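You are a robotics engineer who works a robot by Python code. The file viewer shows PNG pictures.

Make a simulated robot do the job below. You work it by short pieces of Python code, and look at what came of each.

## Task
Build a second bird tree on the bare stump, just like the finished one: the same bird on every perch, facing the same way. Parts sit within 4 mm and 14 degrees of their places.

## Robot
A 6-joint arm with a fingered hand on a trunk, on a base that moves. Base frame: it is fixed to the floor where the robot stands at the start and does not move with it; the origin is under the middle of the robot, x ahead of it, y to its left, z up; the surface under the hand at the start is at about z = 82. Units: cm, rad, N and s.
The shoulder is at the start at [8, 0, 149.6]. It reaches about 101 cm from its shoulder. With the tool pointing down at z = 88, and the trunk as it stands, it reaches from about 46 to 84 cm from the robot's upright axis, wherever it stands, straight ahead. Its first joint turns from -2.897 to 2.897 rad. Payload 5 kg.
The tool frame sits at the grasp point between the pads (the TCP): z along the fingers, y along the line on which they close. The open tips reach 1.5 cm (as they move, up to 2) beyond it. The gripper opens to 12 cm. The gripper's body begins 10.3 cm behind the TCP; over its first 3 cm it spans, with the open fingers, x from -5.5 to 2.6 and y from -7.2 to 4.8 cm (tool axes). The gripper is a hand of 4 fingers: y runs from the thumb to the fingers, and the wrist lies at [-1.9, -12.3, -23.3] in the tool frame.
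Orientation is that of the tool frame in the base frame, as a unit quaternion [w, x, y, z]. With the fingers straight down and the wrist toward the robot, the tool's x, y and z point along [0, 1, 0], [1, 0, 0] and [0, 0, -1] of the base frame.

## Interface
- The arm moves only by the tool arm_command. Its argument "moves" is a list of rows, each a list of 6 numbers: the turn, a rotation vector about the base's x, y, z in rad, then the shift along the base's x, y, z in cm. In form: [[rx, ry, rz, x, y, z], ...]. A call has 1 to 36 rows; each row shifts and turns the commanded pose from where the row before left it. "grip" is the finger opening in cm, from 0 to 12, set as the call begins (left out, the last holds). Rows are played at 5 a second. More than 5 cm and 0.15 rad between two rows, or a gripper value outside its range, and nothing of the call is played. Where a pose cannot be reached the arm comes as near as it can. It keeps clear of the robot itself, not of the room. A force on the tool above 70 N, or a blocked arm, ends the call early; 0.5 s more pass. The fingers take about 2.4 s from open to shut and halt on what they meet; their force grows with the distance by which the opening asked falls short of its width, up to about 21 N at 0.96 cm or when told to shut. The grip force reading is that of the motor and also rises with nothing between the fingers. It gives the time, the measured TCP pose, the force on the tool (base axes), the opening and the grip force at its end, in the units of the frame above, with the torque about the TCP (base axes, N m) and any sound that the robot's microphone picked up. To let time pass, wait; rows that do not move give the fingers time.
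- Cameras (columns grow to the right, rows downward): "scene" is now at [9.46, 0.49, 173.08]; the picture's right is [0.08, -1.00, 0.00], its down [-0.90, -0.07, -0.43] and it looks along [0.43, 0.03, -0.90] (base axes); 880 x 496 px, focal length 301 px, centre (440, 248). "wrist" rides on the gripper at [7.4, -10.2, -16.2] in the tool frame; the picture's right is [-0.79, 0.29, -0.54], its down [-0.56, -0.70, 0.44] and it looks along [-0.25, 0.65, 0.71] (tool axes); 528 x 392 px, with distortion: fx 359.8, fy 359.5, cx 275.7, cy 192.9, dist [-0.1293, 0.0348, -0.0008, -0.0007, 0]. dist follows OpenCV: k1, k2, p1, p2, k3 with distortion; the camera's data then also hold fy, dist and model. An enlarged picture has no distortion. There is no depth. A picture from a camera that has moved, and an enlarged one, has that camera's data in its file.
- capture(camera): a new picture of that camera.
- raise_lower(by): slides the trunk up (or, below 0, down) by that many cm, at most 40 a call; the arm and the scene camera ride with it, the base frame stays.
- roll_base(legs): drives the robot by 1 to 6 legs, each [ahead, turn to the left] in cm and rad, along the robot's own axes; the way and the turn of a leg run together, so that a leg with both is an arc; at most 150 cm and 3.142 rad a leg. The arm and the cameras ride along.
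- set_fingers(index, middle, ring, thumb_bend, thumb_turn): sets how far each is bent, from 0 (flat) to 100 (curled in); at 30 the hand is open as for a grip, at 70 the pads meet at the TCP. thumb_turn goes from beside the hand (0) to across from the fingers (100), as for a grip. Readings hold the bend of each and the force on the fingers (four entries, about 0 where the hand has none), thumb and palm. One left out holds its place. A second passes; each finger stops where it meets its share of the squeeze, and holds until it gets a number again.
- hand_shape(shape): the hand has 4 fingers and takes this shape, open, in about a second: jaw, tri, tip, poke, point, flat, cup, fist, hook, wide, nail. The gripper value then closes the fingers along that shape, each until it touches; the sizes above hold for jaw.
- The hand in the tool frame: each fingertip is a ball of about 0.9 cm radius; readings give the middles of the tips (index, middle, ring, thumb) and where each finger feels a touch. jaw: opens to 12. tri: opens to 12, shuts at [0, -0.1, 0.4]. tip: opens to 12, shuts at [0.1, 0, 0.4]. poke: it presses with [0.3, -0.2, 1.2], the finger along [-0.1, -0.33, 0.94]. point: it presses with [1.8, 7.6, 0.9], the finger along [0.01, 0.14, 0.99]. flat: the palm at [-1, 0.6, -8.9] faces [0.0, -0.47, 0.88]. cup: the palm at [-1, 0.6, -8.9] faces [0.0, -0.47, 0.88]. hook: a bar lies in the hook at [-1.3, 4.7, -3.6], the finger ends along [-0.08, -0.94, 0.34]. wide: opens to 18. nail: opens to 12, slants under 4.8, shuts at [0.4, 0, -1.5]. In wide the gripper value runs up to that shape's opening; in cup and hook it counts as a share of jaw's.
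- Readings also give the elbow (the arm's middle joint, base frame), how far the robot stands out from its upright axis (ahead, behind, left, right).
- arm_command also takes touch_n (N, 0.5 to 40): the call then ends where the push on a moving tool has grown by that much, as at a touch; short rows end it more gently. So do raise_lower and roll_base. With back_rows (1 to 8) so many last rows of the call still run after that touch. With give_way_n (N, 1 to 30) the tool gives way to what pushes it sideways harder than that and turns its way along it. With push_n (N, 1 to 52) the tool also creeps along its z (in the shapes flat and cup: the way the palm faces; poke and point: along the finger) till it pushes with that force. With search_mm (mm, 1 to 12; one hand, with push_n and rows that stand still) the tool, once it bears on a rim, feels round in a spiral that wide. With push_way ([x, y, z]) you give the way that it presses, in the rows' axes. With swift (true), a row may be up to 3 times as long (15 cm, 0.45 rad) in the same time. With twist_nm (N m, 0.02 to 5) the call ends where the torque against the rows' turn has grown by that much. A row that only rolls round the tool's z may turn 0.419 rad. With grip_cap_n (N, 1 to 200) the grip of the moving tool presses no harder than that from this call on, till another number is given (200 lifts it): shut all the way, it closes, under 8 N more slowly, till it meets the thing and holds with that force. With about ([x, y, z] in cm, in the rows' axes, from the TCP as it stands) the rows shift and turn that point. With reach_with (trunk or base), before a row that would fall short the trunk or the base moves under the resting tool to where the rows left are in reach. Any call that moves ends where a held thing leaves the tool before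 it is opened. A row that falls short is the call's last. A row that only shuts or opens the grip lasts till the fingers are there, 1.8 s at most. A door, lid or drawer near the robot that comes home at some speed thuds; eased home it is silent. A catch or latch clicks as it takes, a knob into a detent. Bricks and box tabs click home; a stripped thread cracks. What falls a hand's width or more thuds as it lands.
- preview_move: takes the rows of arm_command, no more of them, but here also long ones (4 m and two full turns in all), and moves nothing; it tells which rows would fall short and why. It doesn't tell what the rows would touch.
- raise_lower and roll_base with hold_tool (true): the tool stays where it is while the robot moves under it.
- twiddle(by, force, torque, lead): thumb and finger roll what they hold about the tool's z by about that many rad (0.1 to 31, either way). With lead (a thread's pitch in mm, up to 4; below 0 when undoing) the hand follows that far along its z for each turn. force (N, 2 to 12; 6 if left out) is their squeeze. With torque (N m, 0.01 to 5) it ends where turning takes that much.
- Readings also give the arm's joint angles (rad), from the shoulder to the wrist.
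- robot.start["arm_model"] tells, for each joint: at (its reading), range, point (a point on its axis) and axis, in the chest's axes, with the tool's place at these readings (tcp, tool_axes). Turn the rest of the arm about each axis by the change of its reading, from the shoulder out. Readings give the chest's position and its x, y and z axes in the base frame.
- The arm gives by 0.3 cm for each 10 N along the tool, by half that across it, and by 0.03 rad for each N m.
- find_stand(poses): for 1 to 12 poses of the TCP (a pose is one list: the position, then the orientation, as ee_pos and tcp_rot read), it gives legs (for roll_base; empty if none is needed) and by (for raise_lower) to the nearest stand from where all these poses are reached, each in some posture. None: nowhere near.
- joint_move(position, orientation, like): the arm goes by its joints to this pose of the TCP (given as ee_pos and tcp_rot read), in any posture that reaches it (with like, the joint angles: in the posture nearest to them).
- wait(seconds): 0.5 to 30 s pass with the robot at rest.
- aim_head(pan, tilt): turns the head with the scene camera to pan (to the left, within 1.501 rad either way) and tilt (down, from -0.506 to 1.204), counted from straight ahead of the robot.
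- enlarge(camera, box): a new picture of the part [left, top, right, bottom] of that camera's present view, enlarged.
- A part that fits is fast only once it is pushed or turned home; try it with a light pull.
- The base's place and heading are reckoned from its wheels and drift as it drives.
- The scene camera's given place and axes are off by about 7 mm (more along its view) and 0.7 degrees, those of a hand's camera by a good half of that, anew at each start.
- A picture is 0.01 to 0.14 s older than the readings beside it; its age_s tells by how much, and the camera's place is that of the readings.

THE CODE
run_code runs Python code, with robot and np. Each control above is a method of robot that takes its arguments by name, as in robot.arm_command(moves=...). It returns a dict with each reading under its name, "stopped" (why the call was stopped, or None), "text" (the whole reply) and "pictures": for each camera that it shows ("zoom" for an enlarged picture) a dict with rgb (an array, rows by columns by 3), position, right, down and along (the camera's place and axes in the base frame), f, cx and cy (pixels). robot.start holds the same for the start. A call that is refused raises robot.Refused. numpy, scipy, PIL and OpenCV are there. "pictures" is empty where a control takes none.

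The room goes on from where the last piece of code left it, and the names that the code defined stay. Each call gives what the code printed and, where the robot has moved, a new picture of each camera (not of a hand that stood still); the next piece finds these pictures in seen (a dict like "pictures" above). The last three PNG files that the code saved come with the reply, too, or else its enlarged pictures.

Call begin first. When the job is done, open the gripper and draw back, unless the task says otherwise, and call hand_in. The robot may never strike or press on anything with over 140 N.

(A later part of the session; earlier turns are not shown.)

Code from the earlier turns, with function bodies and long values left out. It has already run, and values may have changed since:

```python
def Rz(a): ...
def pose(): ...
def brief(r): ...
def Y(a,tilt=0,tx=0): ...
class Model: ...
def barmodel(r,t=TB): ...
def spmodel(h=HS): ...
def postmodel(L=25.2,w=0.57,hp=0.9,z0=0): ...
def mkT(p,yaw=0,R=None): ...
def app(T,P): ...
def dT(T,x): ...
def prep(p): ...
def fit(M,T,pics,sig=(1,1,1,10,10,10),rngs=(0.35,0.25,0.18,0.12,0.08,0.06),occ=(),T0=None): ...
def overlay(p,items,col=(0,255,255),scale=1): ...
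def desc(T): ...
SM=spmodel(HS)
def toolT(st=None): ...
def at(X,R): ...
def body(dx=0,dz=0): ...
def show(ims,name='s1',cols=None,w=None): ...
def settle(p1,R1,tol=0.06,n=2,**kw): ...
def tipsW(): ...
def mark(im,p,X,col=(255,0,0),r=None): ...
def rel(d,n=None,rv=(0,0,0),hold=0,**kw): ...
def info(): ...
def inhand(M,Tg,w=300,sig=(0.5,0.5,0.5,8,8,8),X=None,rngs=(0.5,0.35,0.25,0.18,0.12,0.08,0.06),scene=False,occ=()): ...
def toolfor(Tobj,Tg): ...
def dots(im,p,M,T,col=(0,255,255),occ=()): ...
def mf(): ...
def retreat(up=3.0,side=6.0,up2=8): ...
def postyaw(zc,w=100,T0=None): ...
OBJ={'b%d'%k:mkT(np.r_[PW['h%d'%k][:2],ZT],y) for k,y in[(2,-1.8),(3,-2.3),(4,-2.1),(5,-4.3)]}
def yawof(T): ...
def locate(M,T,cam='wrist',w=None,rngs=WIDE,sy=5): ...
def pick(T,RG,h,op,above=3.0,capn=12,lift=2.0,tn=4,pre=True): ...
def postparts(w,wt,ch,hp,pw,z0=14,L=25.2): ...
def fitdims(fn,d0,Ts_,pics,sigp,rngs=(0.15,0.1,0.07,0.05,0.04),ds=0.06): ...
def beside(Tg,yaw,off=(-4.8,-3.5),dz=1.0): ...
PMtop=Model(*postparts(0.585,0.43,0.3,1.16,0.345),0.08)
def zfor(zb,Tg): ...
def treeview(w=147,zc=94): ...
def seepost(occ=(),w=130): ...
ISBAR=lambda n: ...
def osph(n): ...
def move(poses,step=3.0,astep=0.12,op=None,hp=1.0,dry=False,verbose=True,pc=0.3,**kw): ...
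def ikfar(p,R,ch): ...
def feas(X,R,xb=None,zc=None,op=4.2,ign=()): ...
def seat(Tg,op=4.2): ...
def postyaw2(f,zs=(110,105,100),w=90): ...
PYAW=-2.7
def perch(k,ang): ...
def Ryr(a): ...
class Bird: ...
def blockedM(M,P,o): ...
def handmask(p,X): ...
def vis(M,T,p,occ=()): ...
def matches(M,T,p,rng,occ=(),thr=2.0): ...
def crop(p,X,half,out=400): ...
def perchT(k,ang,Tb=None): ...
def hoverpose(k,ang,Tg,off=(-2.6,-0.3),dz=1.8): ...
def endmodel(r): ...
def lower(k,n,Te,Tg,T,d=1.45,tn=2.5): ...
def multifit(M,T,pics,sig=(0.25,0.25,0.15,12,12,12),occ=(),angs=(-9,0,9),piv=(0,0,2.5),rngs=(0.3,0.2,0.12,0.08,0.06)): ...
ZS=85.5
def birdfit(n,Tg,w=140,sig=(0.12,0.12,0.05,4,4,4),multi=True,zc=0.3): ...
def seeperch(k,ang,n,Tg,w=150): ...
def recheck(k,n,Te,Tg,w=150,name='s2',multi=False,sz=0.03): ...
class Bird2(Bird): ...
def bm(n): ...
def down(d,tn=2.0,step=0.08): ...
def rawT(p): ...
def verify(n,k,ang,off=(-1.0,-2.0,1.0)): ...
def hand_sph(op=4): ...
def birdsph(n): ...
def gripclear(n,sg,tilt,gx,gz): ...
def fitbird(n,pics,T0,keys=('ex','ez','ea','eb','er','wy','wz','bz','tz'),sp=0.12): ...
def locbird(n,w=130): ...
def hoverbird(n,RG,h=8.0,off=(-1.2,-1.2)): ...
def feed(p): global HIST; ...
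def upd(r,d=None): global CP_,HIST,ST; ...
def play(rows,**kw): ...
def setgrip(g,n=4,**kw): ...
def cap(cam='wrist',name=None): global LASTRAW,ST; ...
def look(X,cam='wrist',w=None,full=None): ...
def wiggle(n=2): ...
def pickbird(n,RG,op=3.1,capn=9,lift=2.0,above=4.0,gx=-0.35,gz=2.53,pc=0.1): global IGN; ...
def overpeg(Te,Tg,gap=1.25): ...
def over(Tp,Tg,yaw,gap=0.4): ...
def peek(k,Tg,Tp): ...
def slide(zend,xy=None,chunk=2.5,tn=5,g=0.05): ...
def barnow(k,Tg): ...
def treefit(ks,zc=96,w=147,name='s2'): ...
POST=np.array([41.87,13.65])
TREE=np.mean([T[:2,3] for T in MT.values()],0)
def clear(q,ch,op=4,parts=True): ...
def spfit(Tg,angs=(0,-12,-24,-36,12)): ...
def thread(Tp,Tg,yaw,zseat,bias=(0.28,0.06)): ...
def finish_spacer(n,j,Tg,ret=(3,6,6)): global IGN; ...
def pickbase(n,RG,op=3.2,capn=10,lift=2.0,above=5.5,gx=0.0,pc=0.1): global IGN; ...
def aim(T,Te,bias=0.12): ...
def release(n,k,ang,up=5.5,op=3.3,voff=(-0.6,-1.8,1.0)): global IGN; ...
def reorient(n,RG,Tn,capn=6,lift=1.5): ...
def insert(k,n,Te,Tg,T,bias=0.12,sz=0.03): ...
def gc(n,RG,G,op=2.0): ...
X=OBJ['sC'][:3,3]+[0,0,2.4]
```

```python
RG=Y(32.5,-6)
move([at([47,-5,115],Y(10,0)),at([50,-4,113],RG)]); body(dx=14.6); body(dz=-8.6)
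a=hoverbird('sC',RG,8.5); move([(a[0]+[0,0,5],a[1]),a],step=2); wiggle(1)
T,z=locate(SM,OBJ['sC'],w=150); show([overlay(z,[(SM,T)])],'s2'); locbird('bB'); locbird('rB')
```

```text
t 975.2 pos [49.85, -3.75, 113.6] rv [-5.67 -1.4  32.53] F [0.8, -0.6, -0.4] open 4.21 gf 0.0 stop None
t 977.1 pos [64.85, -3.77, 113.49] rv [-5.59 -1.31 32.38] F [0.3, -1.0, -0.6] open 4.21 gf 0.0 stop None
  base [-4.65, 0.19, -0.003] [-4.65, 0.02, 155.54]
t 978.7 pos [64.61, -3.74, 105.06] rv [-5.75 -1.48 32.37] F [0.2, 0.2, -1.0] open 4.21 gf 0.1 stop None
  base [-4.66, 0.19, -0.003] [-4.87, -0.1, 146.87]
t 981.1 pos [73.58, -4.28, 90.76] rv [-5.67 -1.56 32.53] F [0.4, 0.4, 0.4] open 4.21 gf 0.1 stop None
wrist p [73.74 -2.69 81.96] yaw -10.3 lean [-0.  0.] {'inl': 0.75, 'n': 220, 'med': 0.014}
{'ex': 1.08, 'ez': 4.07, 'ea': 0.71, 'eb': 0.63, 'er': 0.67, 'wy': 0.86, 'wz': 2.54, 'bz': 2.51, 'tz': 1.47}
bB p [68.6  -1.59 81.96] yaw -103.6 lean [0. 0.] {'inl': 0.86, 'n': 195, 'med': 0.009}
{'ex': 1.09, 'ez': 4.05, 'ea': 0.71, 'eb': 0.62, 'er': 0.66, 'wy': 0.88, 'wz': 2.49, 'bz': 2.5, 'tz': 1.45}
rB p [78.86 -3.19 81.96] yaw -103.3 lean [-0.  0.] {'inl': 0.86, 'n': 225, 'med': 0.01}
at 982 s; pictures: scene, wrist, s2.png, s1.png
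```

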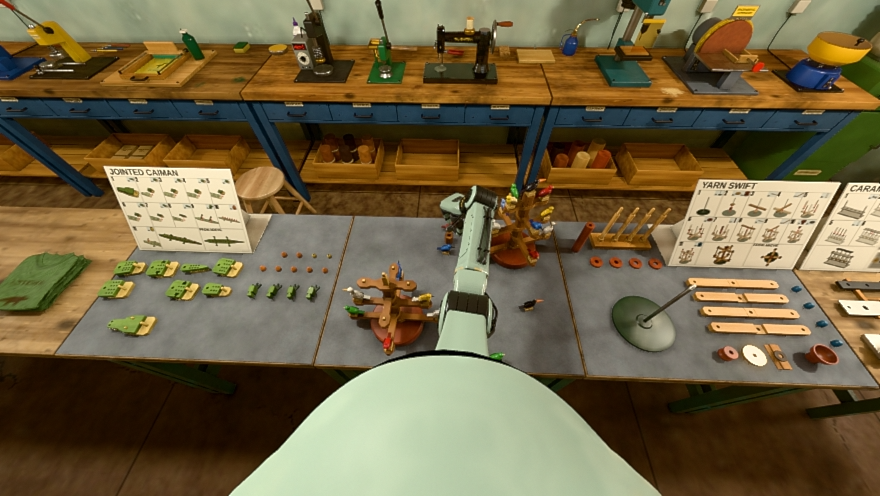

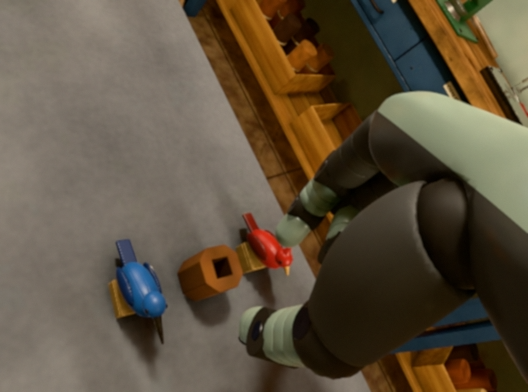

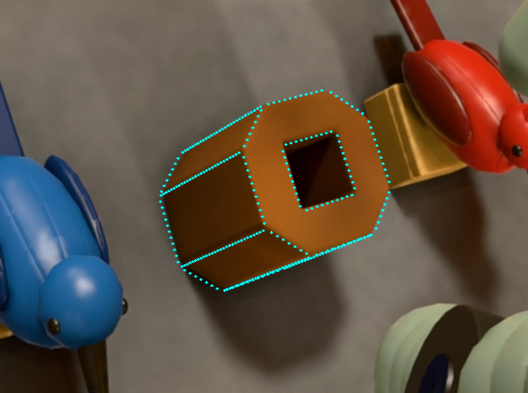

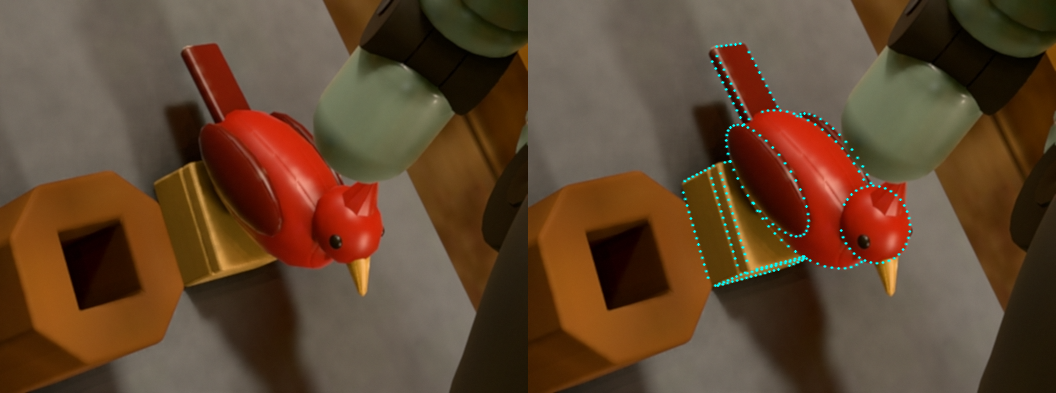

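```python
OBJ['sC']=T; IGN={'sC'}; RG=Y(yawof(T)+45,-5)
print([feas(T[:3,3]+[0,0,h],RG,op=4.2) for h in (2.5,3.5,4.5,5.5)])
Tg=pick(T,RG,2.5,4.2,capn=8,lift=3.0); cap(); Tg,T=spfit(Tg,angs=(0,-8,8))
```

```text
['mg 0.72 j2 0.67 tree 2.0 @rB 1.2 @bB 1.1', 'mg 0.77 j2 0.65 tree 2.5 @rB 1.5 @bB 1.3', 'mg 0.81 j2 0.65 tree 2.9 @rB 1.9 @bB 1.6', 'mg 0.86 j2 0.64 @rB 2.3 @bB 1.9']
t 986.2 pos [73.758, -2.685, 84.81] rv [-4.61 -1.81 34.74] F [0.0, 0.1, -1.0] open 4.21 gf 0.0 stop None
t 988.8 pos [73.783, -2.701, 84.792] rv [-4.69 -1.89 34.74] F [-1.1, 0.2, -0.7] open 2.84 gf 8.0 stop None
  tips [[0.15, 2.25, 0.53], [0.01, -2.37, 0.27]] ff [6.8, 0.1, 0.1, 0.0, 6.8, 0.0] {'touch': [[0.17, 1.62, 0.5], None, None, [0.0, -1.61, 0.29]]}
t 990.3 pos [73.761, -2.676, 87.835] rv [-4.69 -1.89 34.74] F [-0.3, -0.1, 0.5] open 2.84 gf 7.8 stop None
  tips [[0.15, 2.25, 0.53], [0.01, -2.37, 0.27]] ff [6.7, 0.1, 0.0, 0.0, 6.8, 0.0] {'touch': [[0.11, 1.62, 0.5], None, None, [0.02, -1.48, 0.31]]}
p [73.75 -2.7  84.71] yaw -9.9 lean [0.2 1.9] {'inl': 0.79, 'n': 171, 'med': 0.008} axis in tool [-0.06  0.02 -1.  ] -3.5565268690084344
at 990 s; pictures: scene, wrist, s1.png
```

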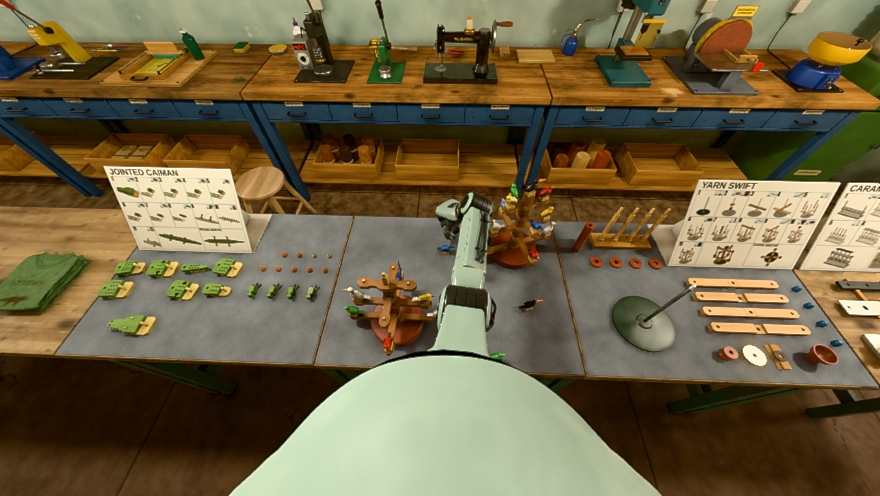

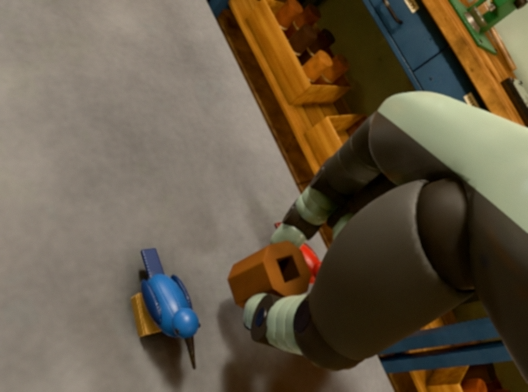

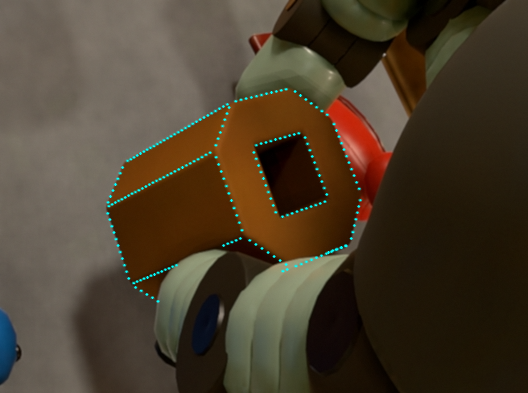

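```python
p,R=pose(); move([(p+[0,0,6],R),(p+[-7,0,19],R)],step=2.5); body(dz=11.5); body(dx=-14.8)
beside(Tg,PYAW,off=(1.77,-4.6)); wiggle(1); Tg,T=spfit(Tg,angs=(0,-8,8))
Tp,z=seepost(occ=[(SM,T)]); show([overlay(z,[(PMtop,Tp)])],'s2')
```

```text
t 992.6 pos [66.94, -2.54, 106.94] rv [-4.94 -1.98 34.74] F [-0.7, 0.8, -0.1] open 2.84 gf 8.1 stop None
t 994.2 pos [66.85, -2.7, 115.86] rv [-4.52 -1.23 34.8 ] F [0.4, 0.7, 0.1] open 2.84 gf 7.9 stop None
  base [-4.66, 0.19, -0.003] [-4.77, -0.08, 155.97]
t 996.1 pos [51.67, -2.59, 116.09] rv [-4.61 -1.48 34.75] F [-0.8, -0.4, 0.0] open 2.84 gf 7.8 stop None
  base [-19.9, -0.18, -0.004] [-19.91, -0.17, 155.98]
t 998.3 pos [43.79, 8.82, 116.17] rv [-2.98 -2.65 41.78] F [-0.1, 0.6, -0.2] open 2.84 gf 8.2 stop None
p [ 43.71   9.08 112.25] yaw -2.9 lean [-0.5  0.9] {'inl': 0.83, 'n': 179, 'med': 0.009} axis in tool [-0.04  0.03 -1.  ] -2.558844041726079
post p [41.71 13.5  85.48] yaw -2.7 lean [-0.  0.] {'inl': 0.48, 'n': 110, 'med': 0.007}
at 1000 s; pictures: scene, wrist, s1.png, s2.png
```

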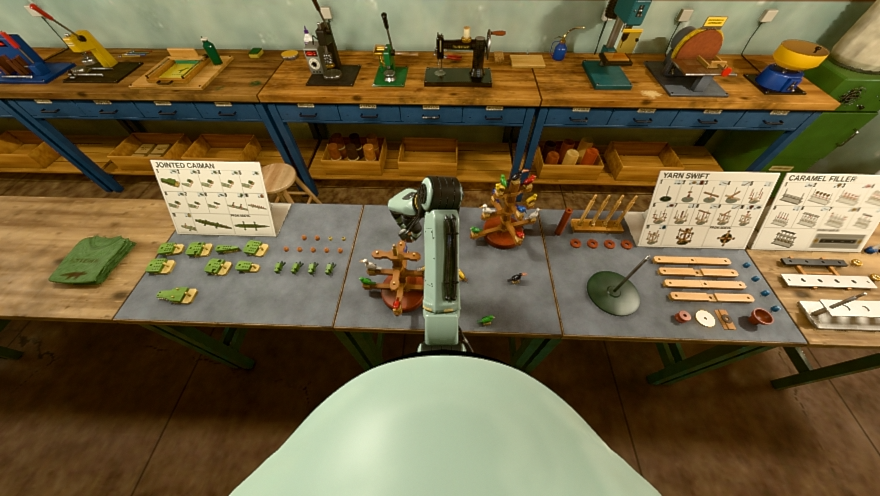

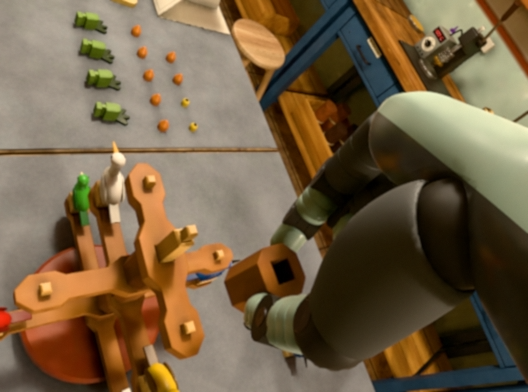

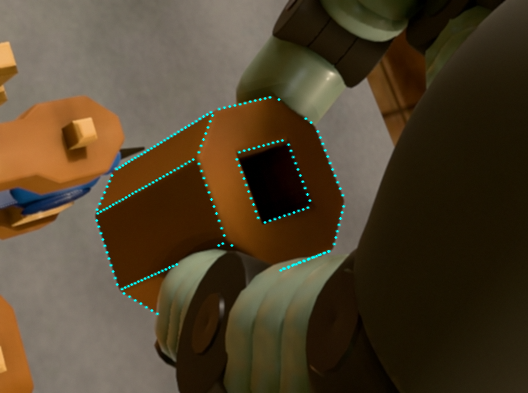

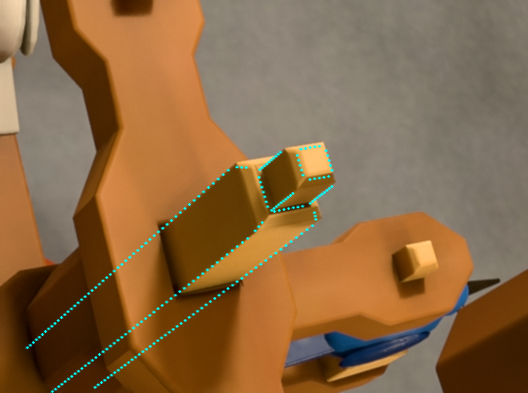

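```python
Tn=toolT()@Tg
d=np.r_[Tp[:2,3]+[0.1,0.18]-Tn[:2,3],0]
dz=111.0-(Tn[2,3]+0.3)
rows=[[0,0,0,float(d[0]*0.3),float(d[1]*0.3),0.3],[0,0,0,float(d[0]*0.45),float(d[1]*0.45),0],[0,0,0,float(d[0]*0.25),float(d[1]*0.25),0],[0]*6,[0,0,0,0,0,float(dz/3)],[0,0,0,0,0,float(dz/3)],[0,0,0,0,0,float(dz/3)]]
r=play(rows); brief(r); info()
Tg,T=spfit(Tg,angs=(0,))
```

```text
t 1001.9 pos [41.766, 13.705, 114.531] rv [-2.98 -2.65 42.19] F [-0.2, 0.8, 0.0] open 2.84 gf 8.4 stop None
  tips [[0.15, 2.25, 0.53], [0.01, -2.37, 0.27]] ff [6.7, 0.0, 0.1, 0.0, 6.7, 0.1] {'touch': [[0.11, 1.57, 0.44], None, None, [0.03, -1.5, 0.28]]}
p [ 41.85  13.72 110.79] yaw -3.1 lean [-0.3  1.1] {'inl': 0.87, 'n': 185, 'med': 0.008} axis in tool [-0.04  0.03 -1.  ] -2.5543409735885825
at 1002 s; pictures: scene, wrist, s1.png
```

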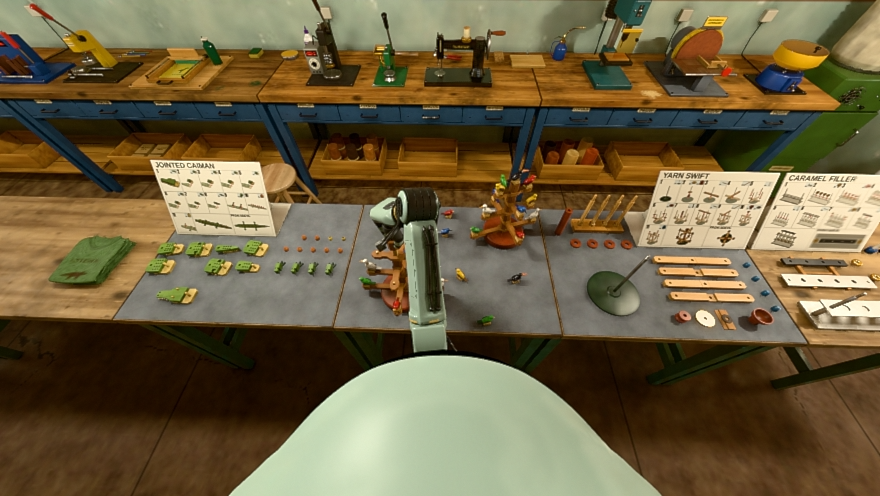

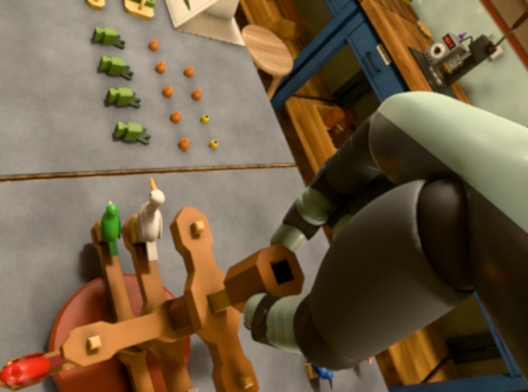

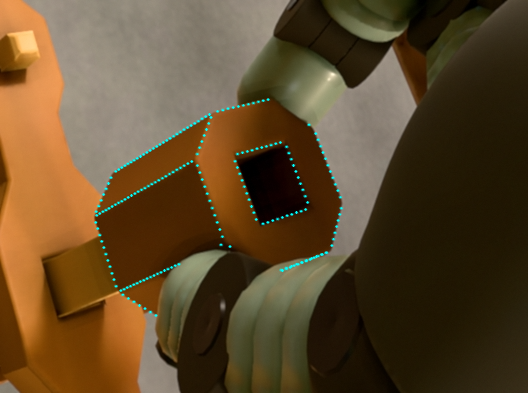

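```python
r=down(1.8,tn=3.0,step=0.2); info(); print('bottom',(toolT()@Tg)[2,3])
if not r['stopped']:
    r=rel([0,0,-2.7],9,hold=2,touch_n=2.5); brief(r); print('bottom',(toolT()@Tg)[2,3])
cap(); Tg,T=spfit(Tg,angs=(0,))
```

```text
t 1003.8 pos [41.7, 13.78, 113.58] rv [-2.82 -2.65 42.19] F [0.7, 0.3, 0.3] open 3.0 gf 7.9 stop stopped in row 7: the force on the tool changed by as much as was asked; the commanded pose now lies on the row's line, as far along as the tool got
  went 0.96 [0.7 0.3 0.3]
  tips [[0.21, 2.2, 0.45], [0.05, -2.42, 0.22]] ff [7.5, 0.0, 0.0, 0.0, 7.5, 0.0] {'touch': [[0.13, 1.49, 0.37], None, None, [0.12, -1.56, 0.31]]}
bottom 109.8380410324206
p [ 41.93  13.67 110.15] yaw -4.1 lean [-3.8  3.3] {'inl': 0.83, 'n': 197, 'med': 0.008} axis in tool [ 0.02  0.01 -1.  ] 1.3727902919821187
at 1004 s; pictures: scene, wrist, s1.png
```

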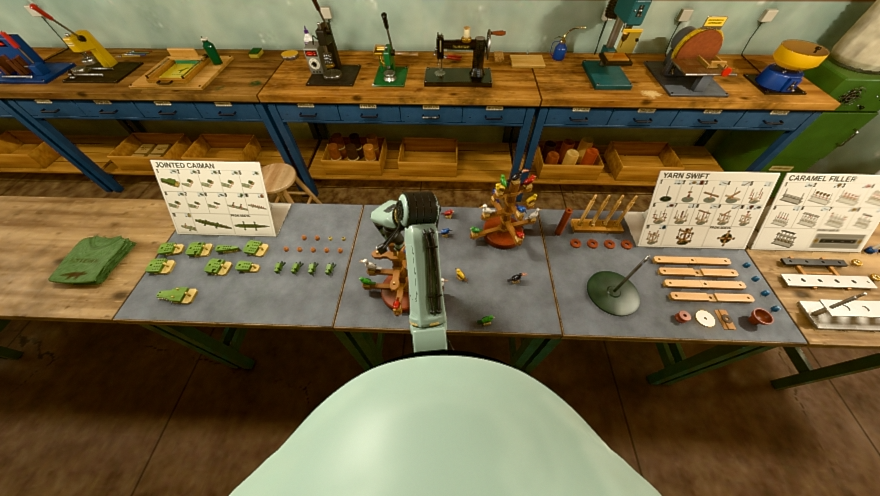

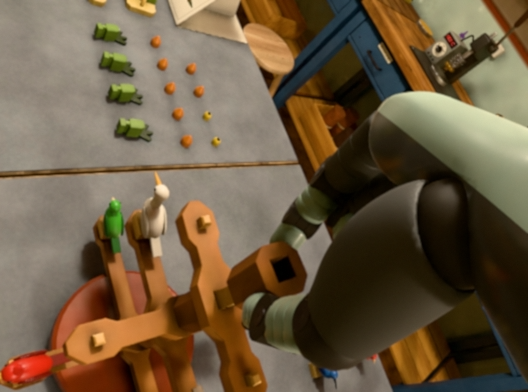

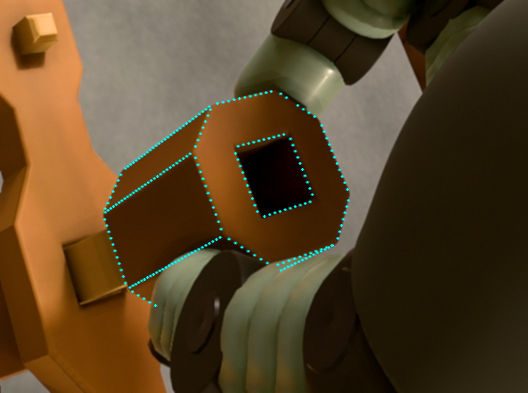

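```python
rel([0.22,-0.15,0.05],1); r=down(1.4,tn=3.0,step=0.2); info(); print('bottom',(toolT()@Tg)[2,3])
cap(); Tg,T=spfit(Tg,angs=(0,))
```

```text
t 1006.4 pos [41.983, 13.609, 112.271] rv [-2.82 -2.65 42.19] F [-0.1, -1.0, -0.4] open 3.01 gf 8.1 stop None
  went 1.37 [0.49 0.09 0.41]
  tips [[0.07, 2.14, 0.41], [0.05, -2.42, 0.22]] ff [7.2, 0.0, 0.0, 0.0, 7.2, 0.0] {'touch': [[0.03, 1.5, 0.47], None, None, [0.05, -1.59, 0.24]]}
bottom 108.83330961120878
p [ 42.08  13.63 108.81] yaw -3.7 lean [-3.2  2. ] {'inl': 0.84, 'n': 191, 'med': 0.01} axis in tool [ 0.    0.01 -1.  ] 0.13381066805746566
at 1006 s; pictures: scene, wrist, s1.png
```

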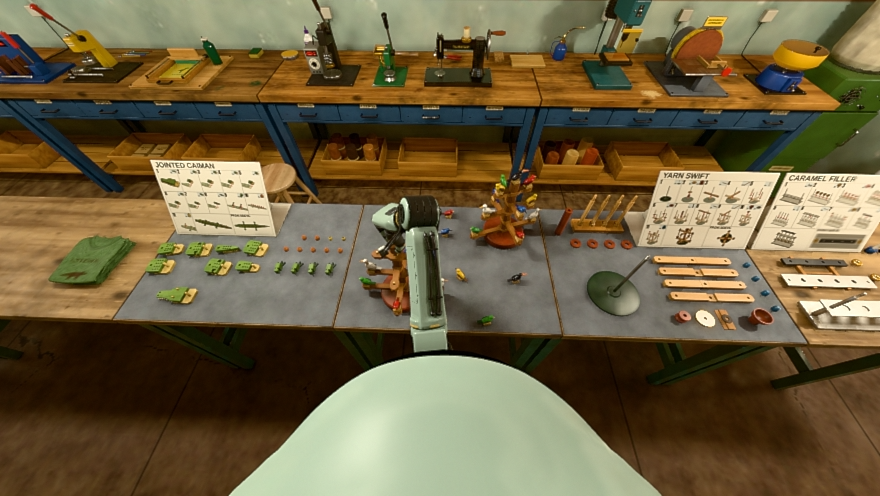

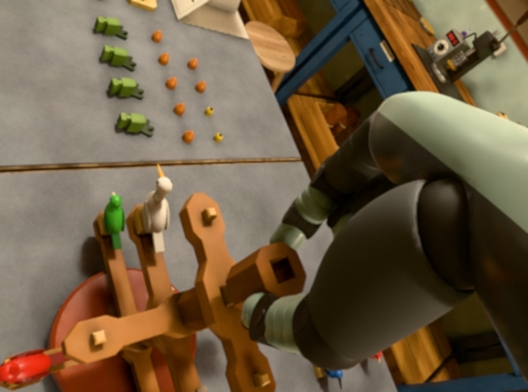

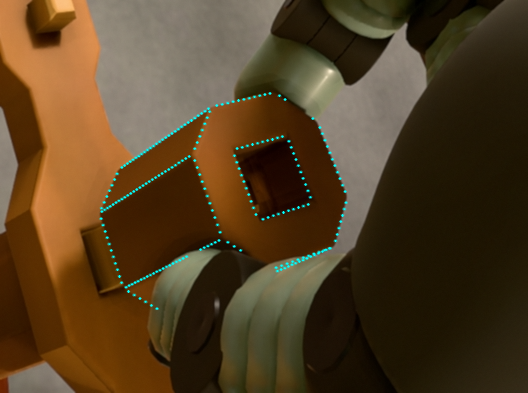

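```python
rel([0.06,-0.05,0],1); r=rel([0,0,-2.5],14,hold=2,touch_n=2.5); brief(r); print('bottom',(toolT()@Tg)[2,3],ZS+21.4)
cap(); Tg,T=spfit(Tg,angs=(0,))
```

```text
t 1010.2 pos [42.025, 13.527, 109.767] rv [-2.82 -2.65 42.19] F [0.5, 0.6, 1.0] open 2.97 gf 7.6 stop None
bottom 106.29196046320253 106.9
p [ 42.04  13.65 106.49] yaw -3.2 lean [-0.5  0.2] {'inl': 0.85, 'n': 202, 'med': 0.009} axis in tool [-0.05  0.02 -1.  ] -3.052975630337005
at 1010 s; pictures: scene, wrist, s1.png
```

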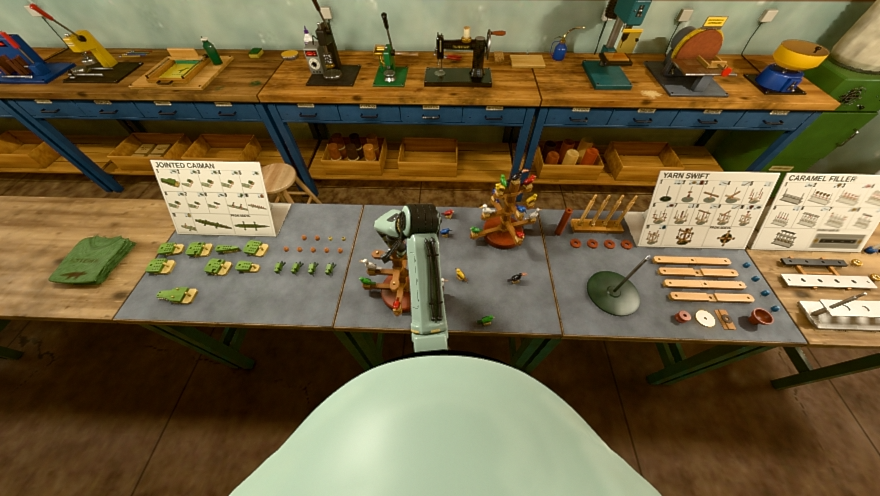

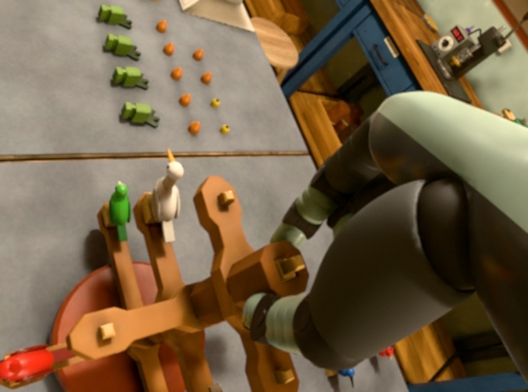

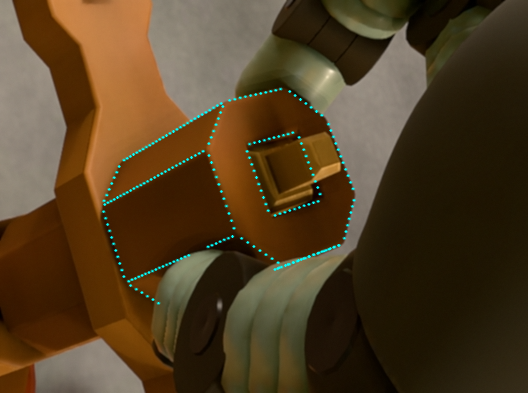

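```python
setgrip(4.2,6); p,R=pose(); move((p+[0,0,5],R),step=1,hp=0.2,pc=-1); OBJ['sC']=mkT(np.r_[POST,ZS+21.4],PYAW); IGN=set()
move([at([46,-3,115],Y(42,-3))]); wiggle(1); _=treefit([1,2,3,4,5],zc=99)
n='gB'
for t in (0,-5,-10):
    print(t,'pick',feas(app(OBJ[n],np.array([-0.1,0,2.5])),Y(yawof(OBJ[n])+90,t),op=3.1,ign=(n,)),'| place',feas(perchT(4,0)[:3,3]+[0,0,2.5],Y(PYAW+90,t),op=3.3))
for t in (-5,0,3):
    print(t,'blue place',feas(perchT(4,180)[:3,3]+[0,0,1.2],Y(PYAW+90,t),op=3.3),'| yellow5',feas(perchT(5,90)[:3,3]+[0,0,1.2],Y(PYAW,t),op=3.3),'| red5',feas(perchT(5,-90)[:3,3]+[0,0,2.5],Y(PYAW,t),op=3.3))
```

```text
t 1013.9 pos [42.017, 13.564, 114.732] rv [-2.9  -2.74 42.29] F [0.0, 0.1, 0.7] open 4.27 gf 0.0 stop None
t 1015.7 pos [45.87, -3.09, 115.48] rv [-2.65 -0.83 41.94] F [0.1, 1.2, -0.7] open 4.27 gf 0.0 stop None
bar 1 p [42.11 13.6  85.51] yaw -2.7 lean [-0. -0.] {'inl': 0.54, 'n': 230, 'med': 0.028}
bar 2 p [42.05 13.58 90.5 ] yaw -92.5 lean [-0.  0.] {'inl': 0.86, 'n': 180, 'med': 0.01}
bar 3 p [42.1  13.57 95.51] yaw -3.0 lean [-0. -0.] {'inl': 0.44, 'n': 173, 'med': 0.033}
bar 4 p [ 42.   13.6 100.5] yaw -93.5 lean [-0.  0.] {'inl': 0.68, 'n': 377, 'med': 0.02}
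bar 5 p [ 42.01  13.61 105.5 ] yaw -3.7 lean [-0. -0.] {'inl': 0.52, 'n': 295, 'med': 0.03}
0 pick mg 1.03 j2 -0.04  | place mg 0.34 j2 0.67 @b4 1.8
-5 pick mg 1.01 j2 -0.07  | place mg 0.37 j2 0.60 @b4 1.8
-10 pick mg 0.99 j2 -0.10  | place mg 0.41 j2 0.54 @b4 1.8
-5 blue place mg 0.24 j2 0.23 hand_post 2.7 @b4 1.1 @b5 2.2 @sC 1.7 | yellow5 mg 0.46 j2 0.28 hand_post 1.4 @b5 1.1 @sC 2.0 | red5 mg 0.45 j2 0.20 @b5 1.8
0 blue place mg 0.19 j2 0.28 hand_post 2.0 @b4 1.1 @b5 1.7 @sA 2.6 @sC 1.3 | yellow5 mg 0.49 j2 0.26 hand_post 0.9 @b5 1.1 @sC 1.6 | red5 mg 0.46 j2 0.19 @b5 1.8
3 blue place mg 0.16 j2 0.30 hand_post 1.4 @b4 1.1 @b5 1.4 @sA 2.3 @sC 1.0 | yellow5 mg 0.51 j2 0.24 hand_post 0.6 @b5 1.1 @sC 1.3 | red5 mg 0.47 j2 0.18 @b5 1.8
at 1017 s; pictures: scene, wrist, s2.png
```

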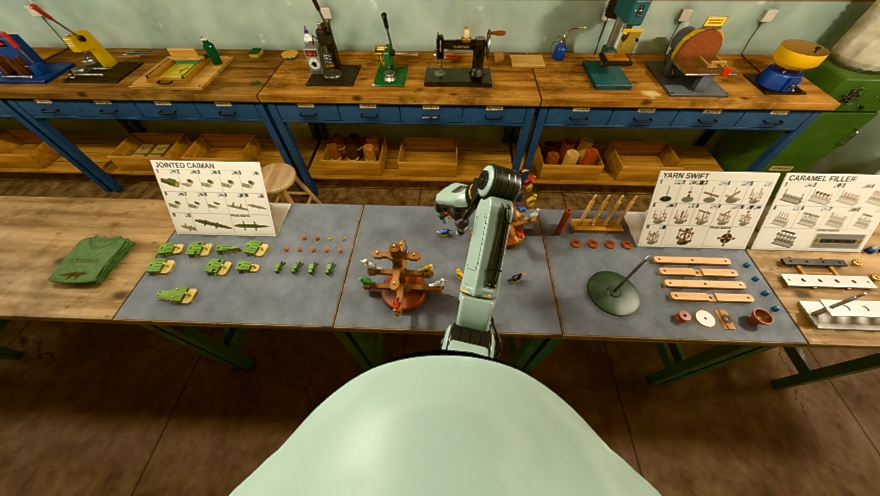

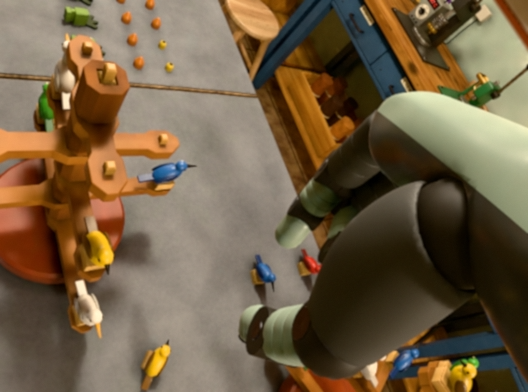

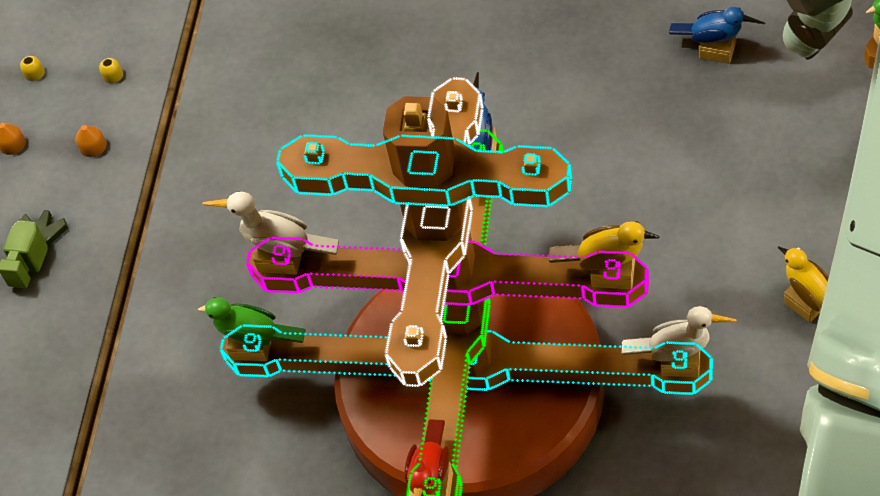

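```python
n='gB'; RG=Y(yawof(OBJ[n])+90,-6); setgrip(3.1,3)
a=hoverbird(n,RG,8.5); move([at([38,-12,110],Y(20,-5)),(a[0]+[0,0,6],a[1]),a],step=3); wiggle(1); locbird(n)
```

```text
t 1021.3 pos [29.86, -16.62, 90.9] rv [-6.17 -0.16  5.35] F [-0.2, -0.6, -0.3] open 3.05 gf 0.0 stop None
{'ex': 1.09, 'ez': 4.24, 'ea': 0.72, 'eb': 0.61, 'er': 0.66, 'wy': 0.85, 'wz': 2.52, 'bz': 2.53, 'tz': 1.45}
gB p [ 30.46 -15.41  81.96] yaw -83.4 lean [-0.  0.] {'inl': 0.9, 'n': 208, 'med': 0.008}
at 1022 s; pictures: scene, wrist, s1.png
```

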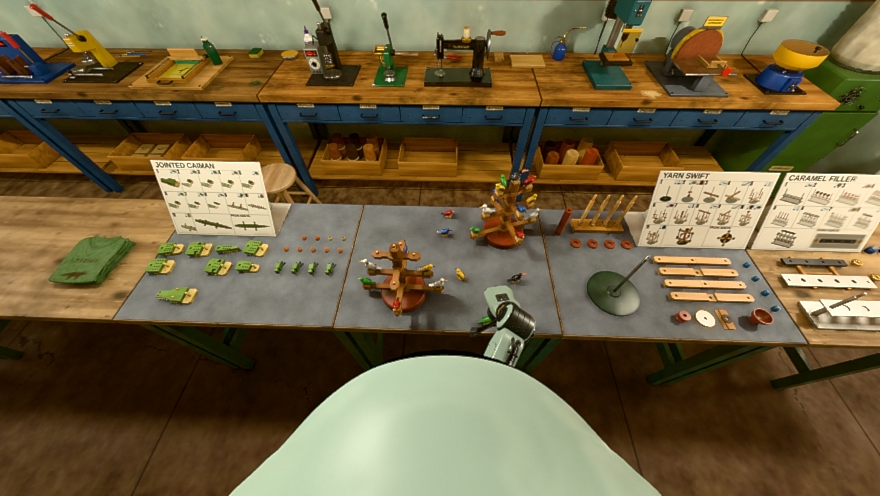

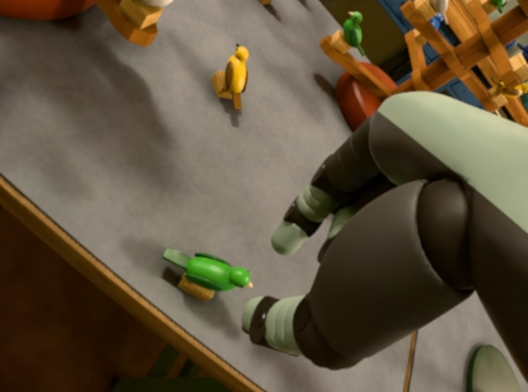

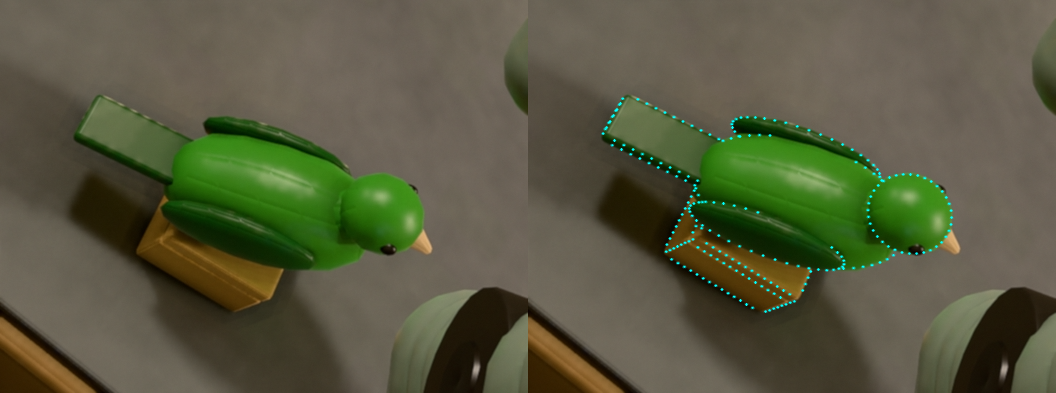

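```python
RG=Y(yawof(OBJ[n])+90,-7); print(gc(n,RG,app(OBJ[n],np.array([-0.1,0,2.5]))))
Tg=pickbird(n,RG,gx=-0.1,gz=2.5,capn=6); cap()
Tg,T,z=birdfit(n,Tg,sig=(0.2,0.2,0.05,6,6,6)); show([z['rgb'],overlay(z,[(bm(n),T)])],'s1')
k,ang=4,0
hp_=hoverpose(k,ang,Tg,off=(-3,-1),dz=1.9); p,R=pose()
PA=[(p+[0,0,8],R),at([44,-6,108],Y(45,-7)),at([53,3,111],Y(80,-7)),(hp_[0]+[0,0,3],hp_[1]),hp_]
move(PA,dry=True)
```

```text
curl 0.87
t 1026.9 pos [30.512, -15.282, 84.862] rv [-6.91 -0.47  6.47] F [-0.3, -0.4, 0.9] open 3.05 gf 0.0 stop None
   err [ 0.07 -0.02  0.01]
t 1029.5 pos [30.547, -15.299, 84.871] rv [-6.91 -0.47  6.46] F [0.4, 0.2, 0.6] open 1.76 gf 6.0 stop None
  tips [[0.17, 1.81, 0.51], [0.05, -1.53, 0.28]] ff [4.3, 0.1, 0.0, 0.0, 4.3, 0.0] {'touch': [[-0.08, 1.23, 0.39], None, None, [0.04, -0.86, 0.25]]}
t 1030.6 pos [30.538, -15.295, 86.881] rv [-6.89 -0.73  6.49] F [-0.4, -0.5, -0.1] open 1.76 gf 6.1 stop None
  tips [[0.17, 1.81, 0.51], [0.05, -1.53, 0.28]] ff [4.4, 0.0, 0.1, 0.1, 4.3, 0.0] {'touch': [[-0.05, 1.21, 0.43], None, None, [-0.08, -0.71, 0.2]]}
held p [ 30.51 -15.35  83.98] yaw -83.2 lean [3.2 0.3] {'inl': 0.86, 'n': 146, 'med': 0.009} Tg [ 0.3  -0.03  2.88]
PLAN True {} 0.0 [ 0.02  0.67  0.    1.1   0.7  -1.6  -1.49] every row is in reach
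at 1031 s; pictures: scene, wrist, s1.png
```

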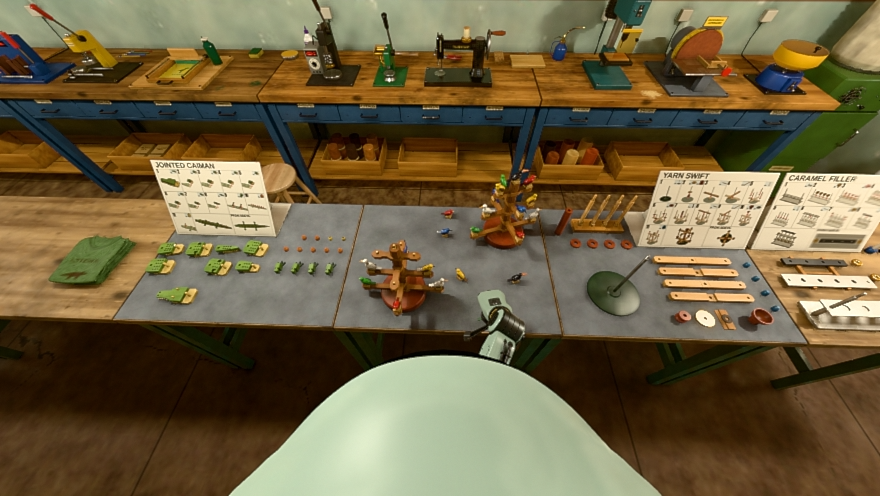

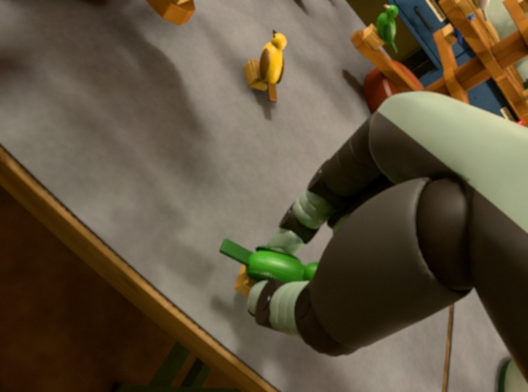

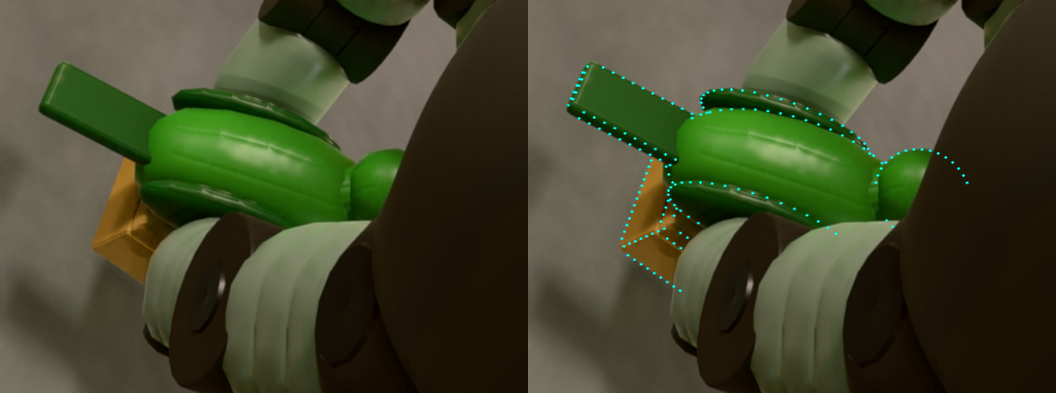

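```python
move(PA,step=2.5); wiggle(2); Tg,Te=seeperch(k,ang,n,Tg)
```

```text
t 1036.1 pos [51.81, 12.11, 106.69] rv [-3.4  -8.05 86.86] F [-0.4, -0.4, 0.9] open 1.75 gf 5.6 stop None
held p [ 52.    12.31 103.77] yaw -2.5 lean [-1.  -3.1] {'inl': 0.87, 'n': 138, 'med': 0.013} Tg [0.24 0.04 2.88]
perch p [ 49.09  13.03 101.87] yaw -4.7 lean [ 0. -0.] {'inl': 0.59, 'n': 186, 'med': 0.02} vs p [ 49.11  13.31 101.88] yaw -2.7 lean [ 0. -0.]
   free p [ 49.37  13.41 101.25] yaw -4.5 lean [-0.9  1.7] {'inl': 0.82, 'n': 260, 'med': 0.01}
at 1038 s; pictures: scene, wrist, s1.png
```

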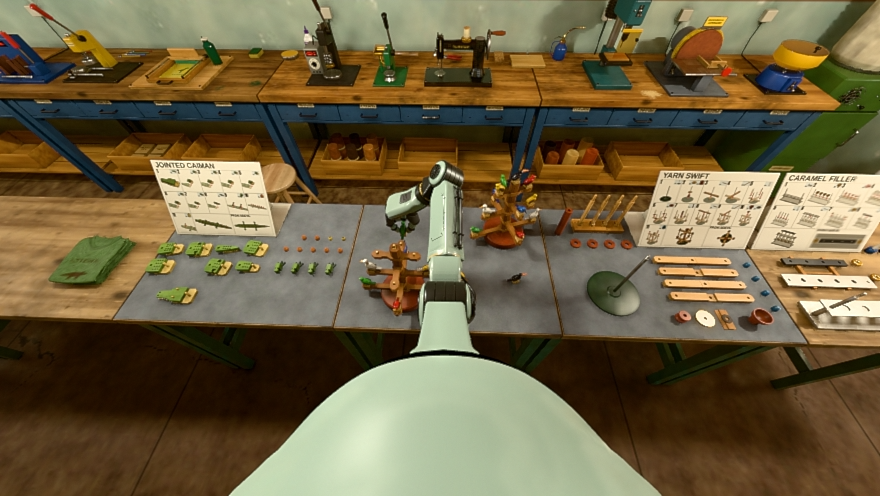

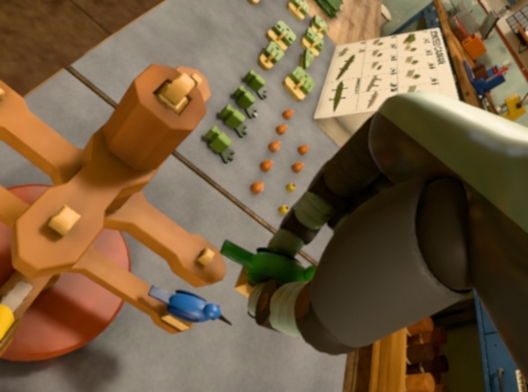

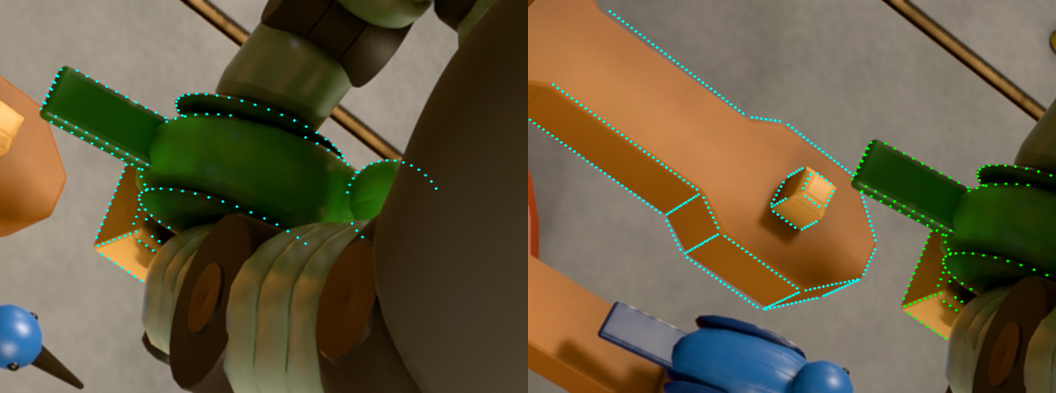

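```python
Te0=Te.copy(); Tt=Te.copy(); Tt[:3,:3]=Rz(-3.6)
tp=overpeg(Tt,Tg,gap=1.3); wiggle(1); Tg,Te,T=recheck(k,n,Te,Tg)
```

```text
held p [ 49.09  13.   103.15] yaw -5.7 lean [0.7 0.9] {'inl': 0.87, 'n': 146, 'med': 0.012} Tg [ 0.29 -0.01  2.88]
perch p [ 49.18  13.14 101.86] yaw -3.5 lean [ 0. -0.] {'inl': 0.57, 'n': 92, 'med': 0.011} | bird-perch [-0.09 -0.14  1.29]
at 1041 s; pictures: scene, wrist, s2.png
```

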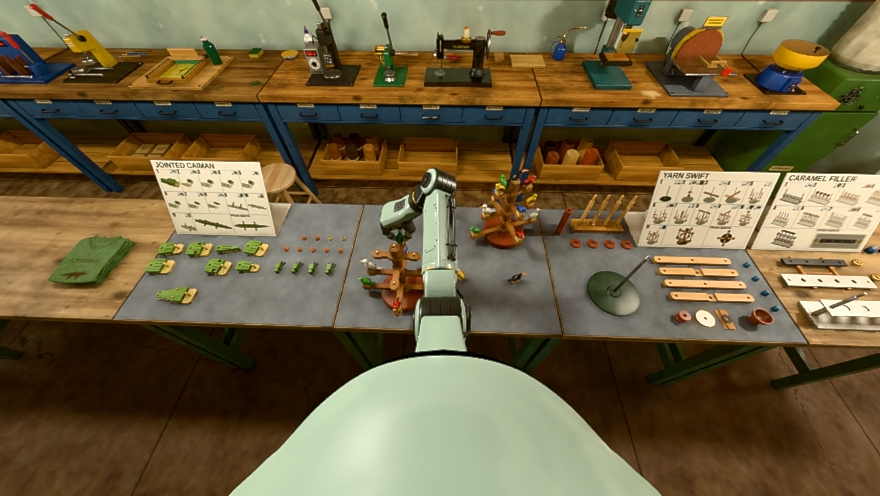

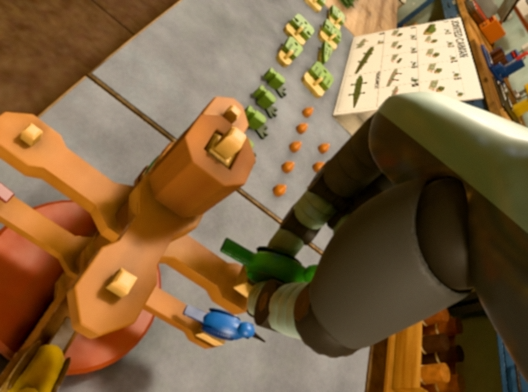

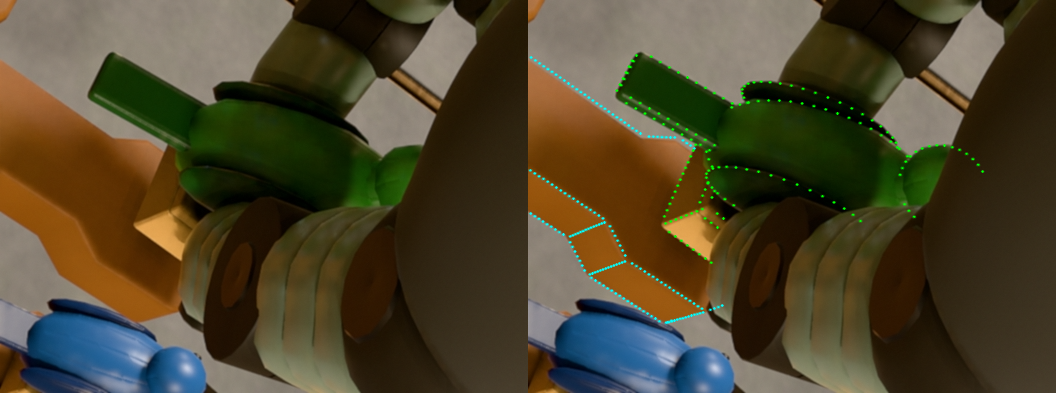

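```python
ok,Tg,Te,T=insert(k,n,Te,Tg,T,bias=0.08); print(ok)
```

```text
shift [0.05 0.1 ]
t 1044.5 pos [49.12, 13.076, 105.223] rv [-4.91 -5.09 86.11] F [-0.6, 0.3, -0.5] open 1.92 gf 6.2 stop None
  went 0.82 [ 0.16 -0.17  0.17]
held p [ 49.19  13.02 102.35] yaw -2.7 lean [0.9 2.7] {'inl': 0.85, 'n': 148, 'med': 0.011} Tg [ 0.22 -0.06  2.88]
perch p [ 49.13  13.02 101.86] yaw -3.7 lean [ 0. -0.] {'inl': 0.64, 'n': 94, 'med': 0.009} | bird-perch [0.06 0.   0.49]
perch moved 0.13
t 1046.1 pos [49.106, 13.085, 104.924] rv [-4.91 -5.09 86.11] F [0.8, 0.1, -0.1] open 1.8 gf 6.0 stop None
  went 0.31 [-0.18 -0.18  0.33]
held p [ 49.19  13.05 102.06] yaw -3.1 lean [1.  1.6] {'inl': 0.84, 'n': 142, 'med': 0.013} Tg [ 0.25 -0.04  2.88]
perch p [ 49.13  13.04 101.85] yaw -3.8 lean [-0. -0.] {'inl': 0.62, 'n': 93, 'med': 0.008} | bird-perch [0.06 0.01 0.2 ]
perch moved 0.11
True
at 1046 s; pictures: scene, wrist, s1.png
```

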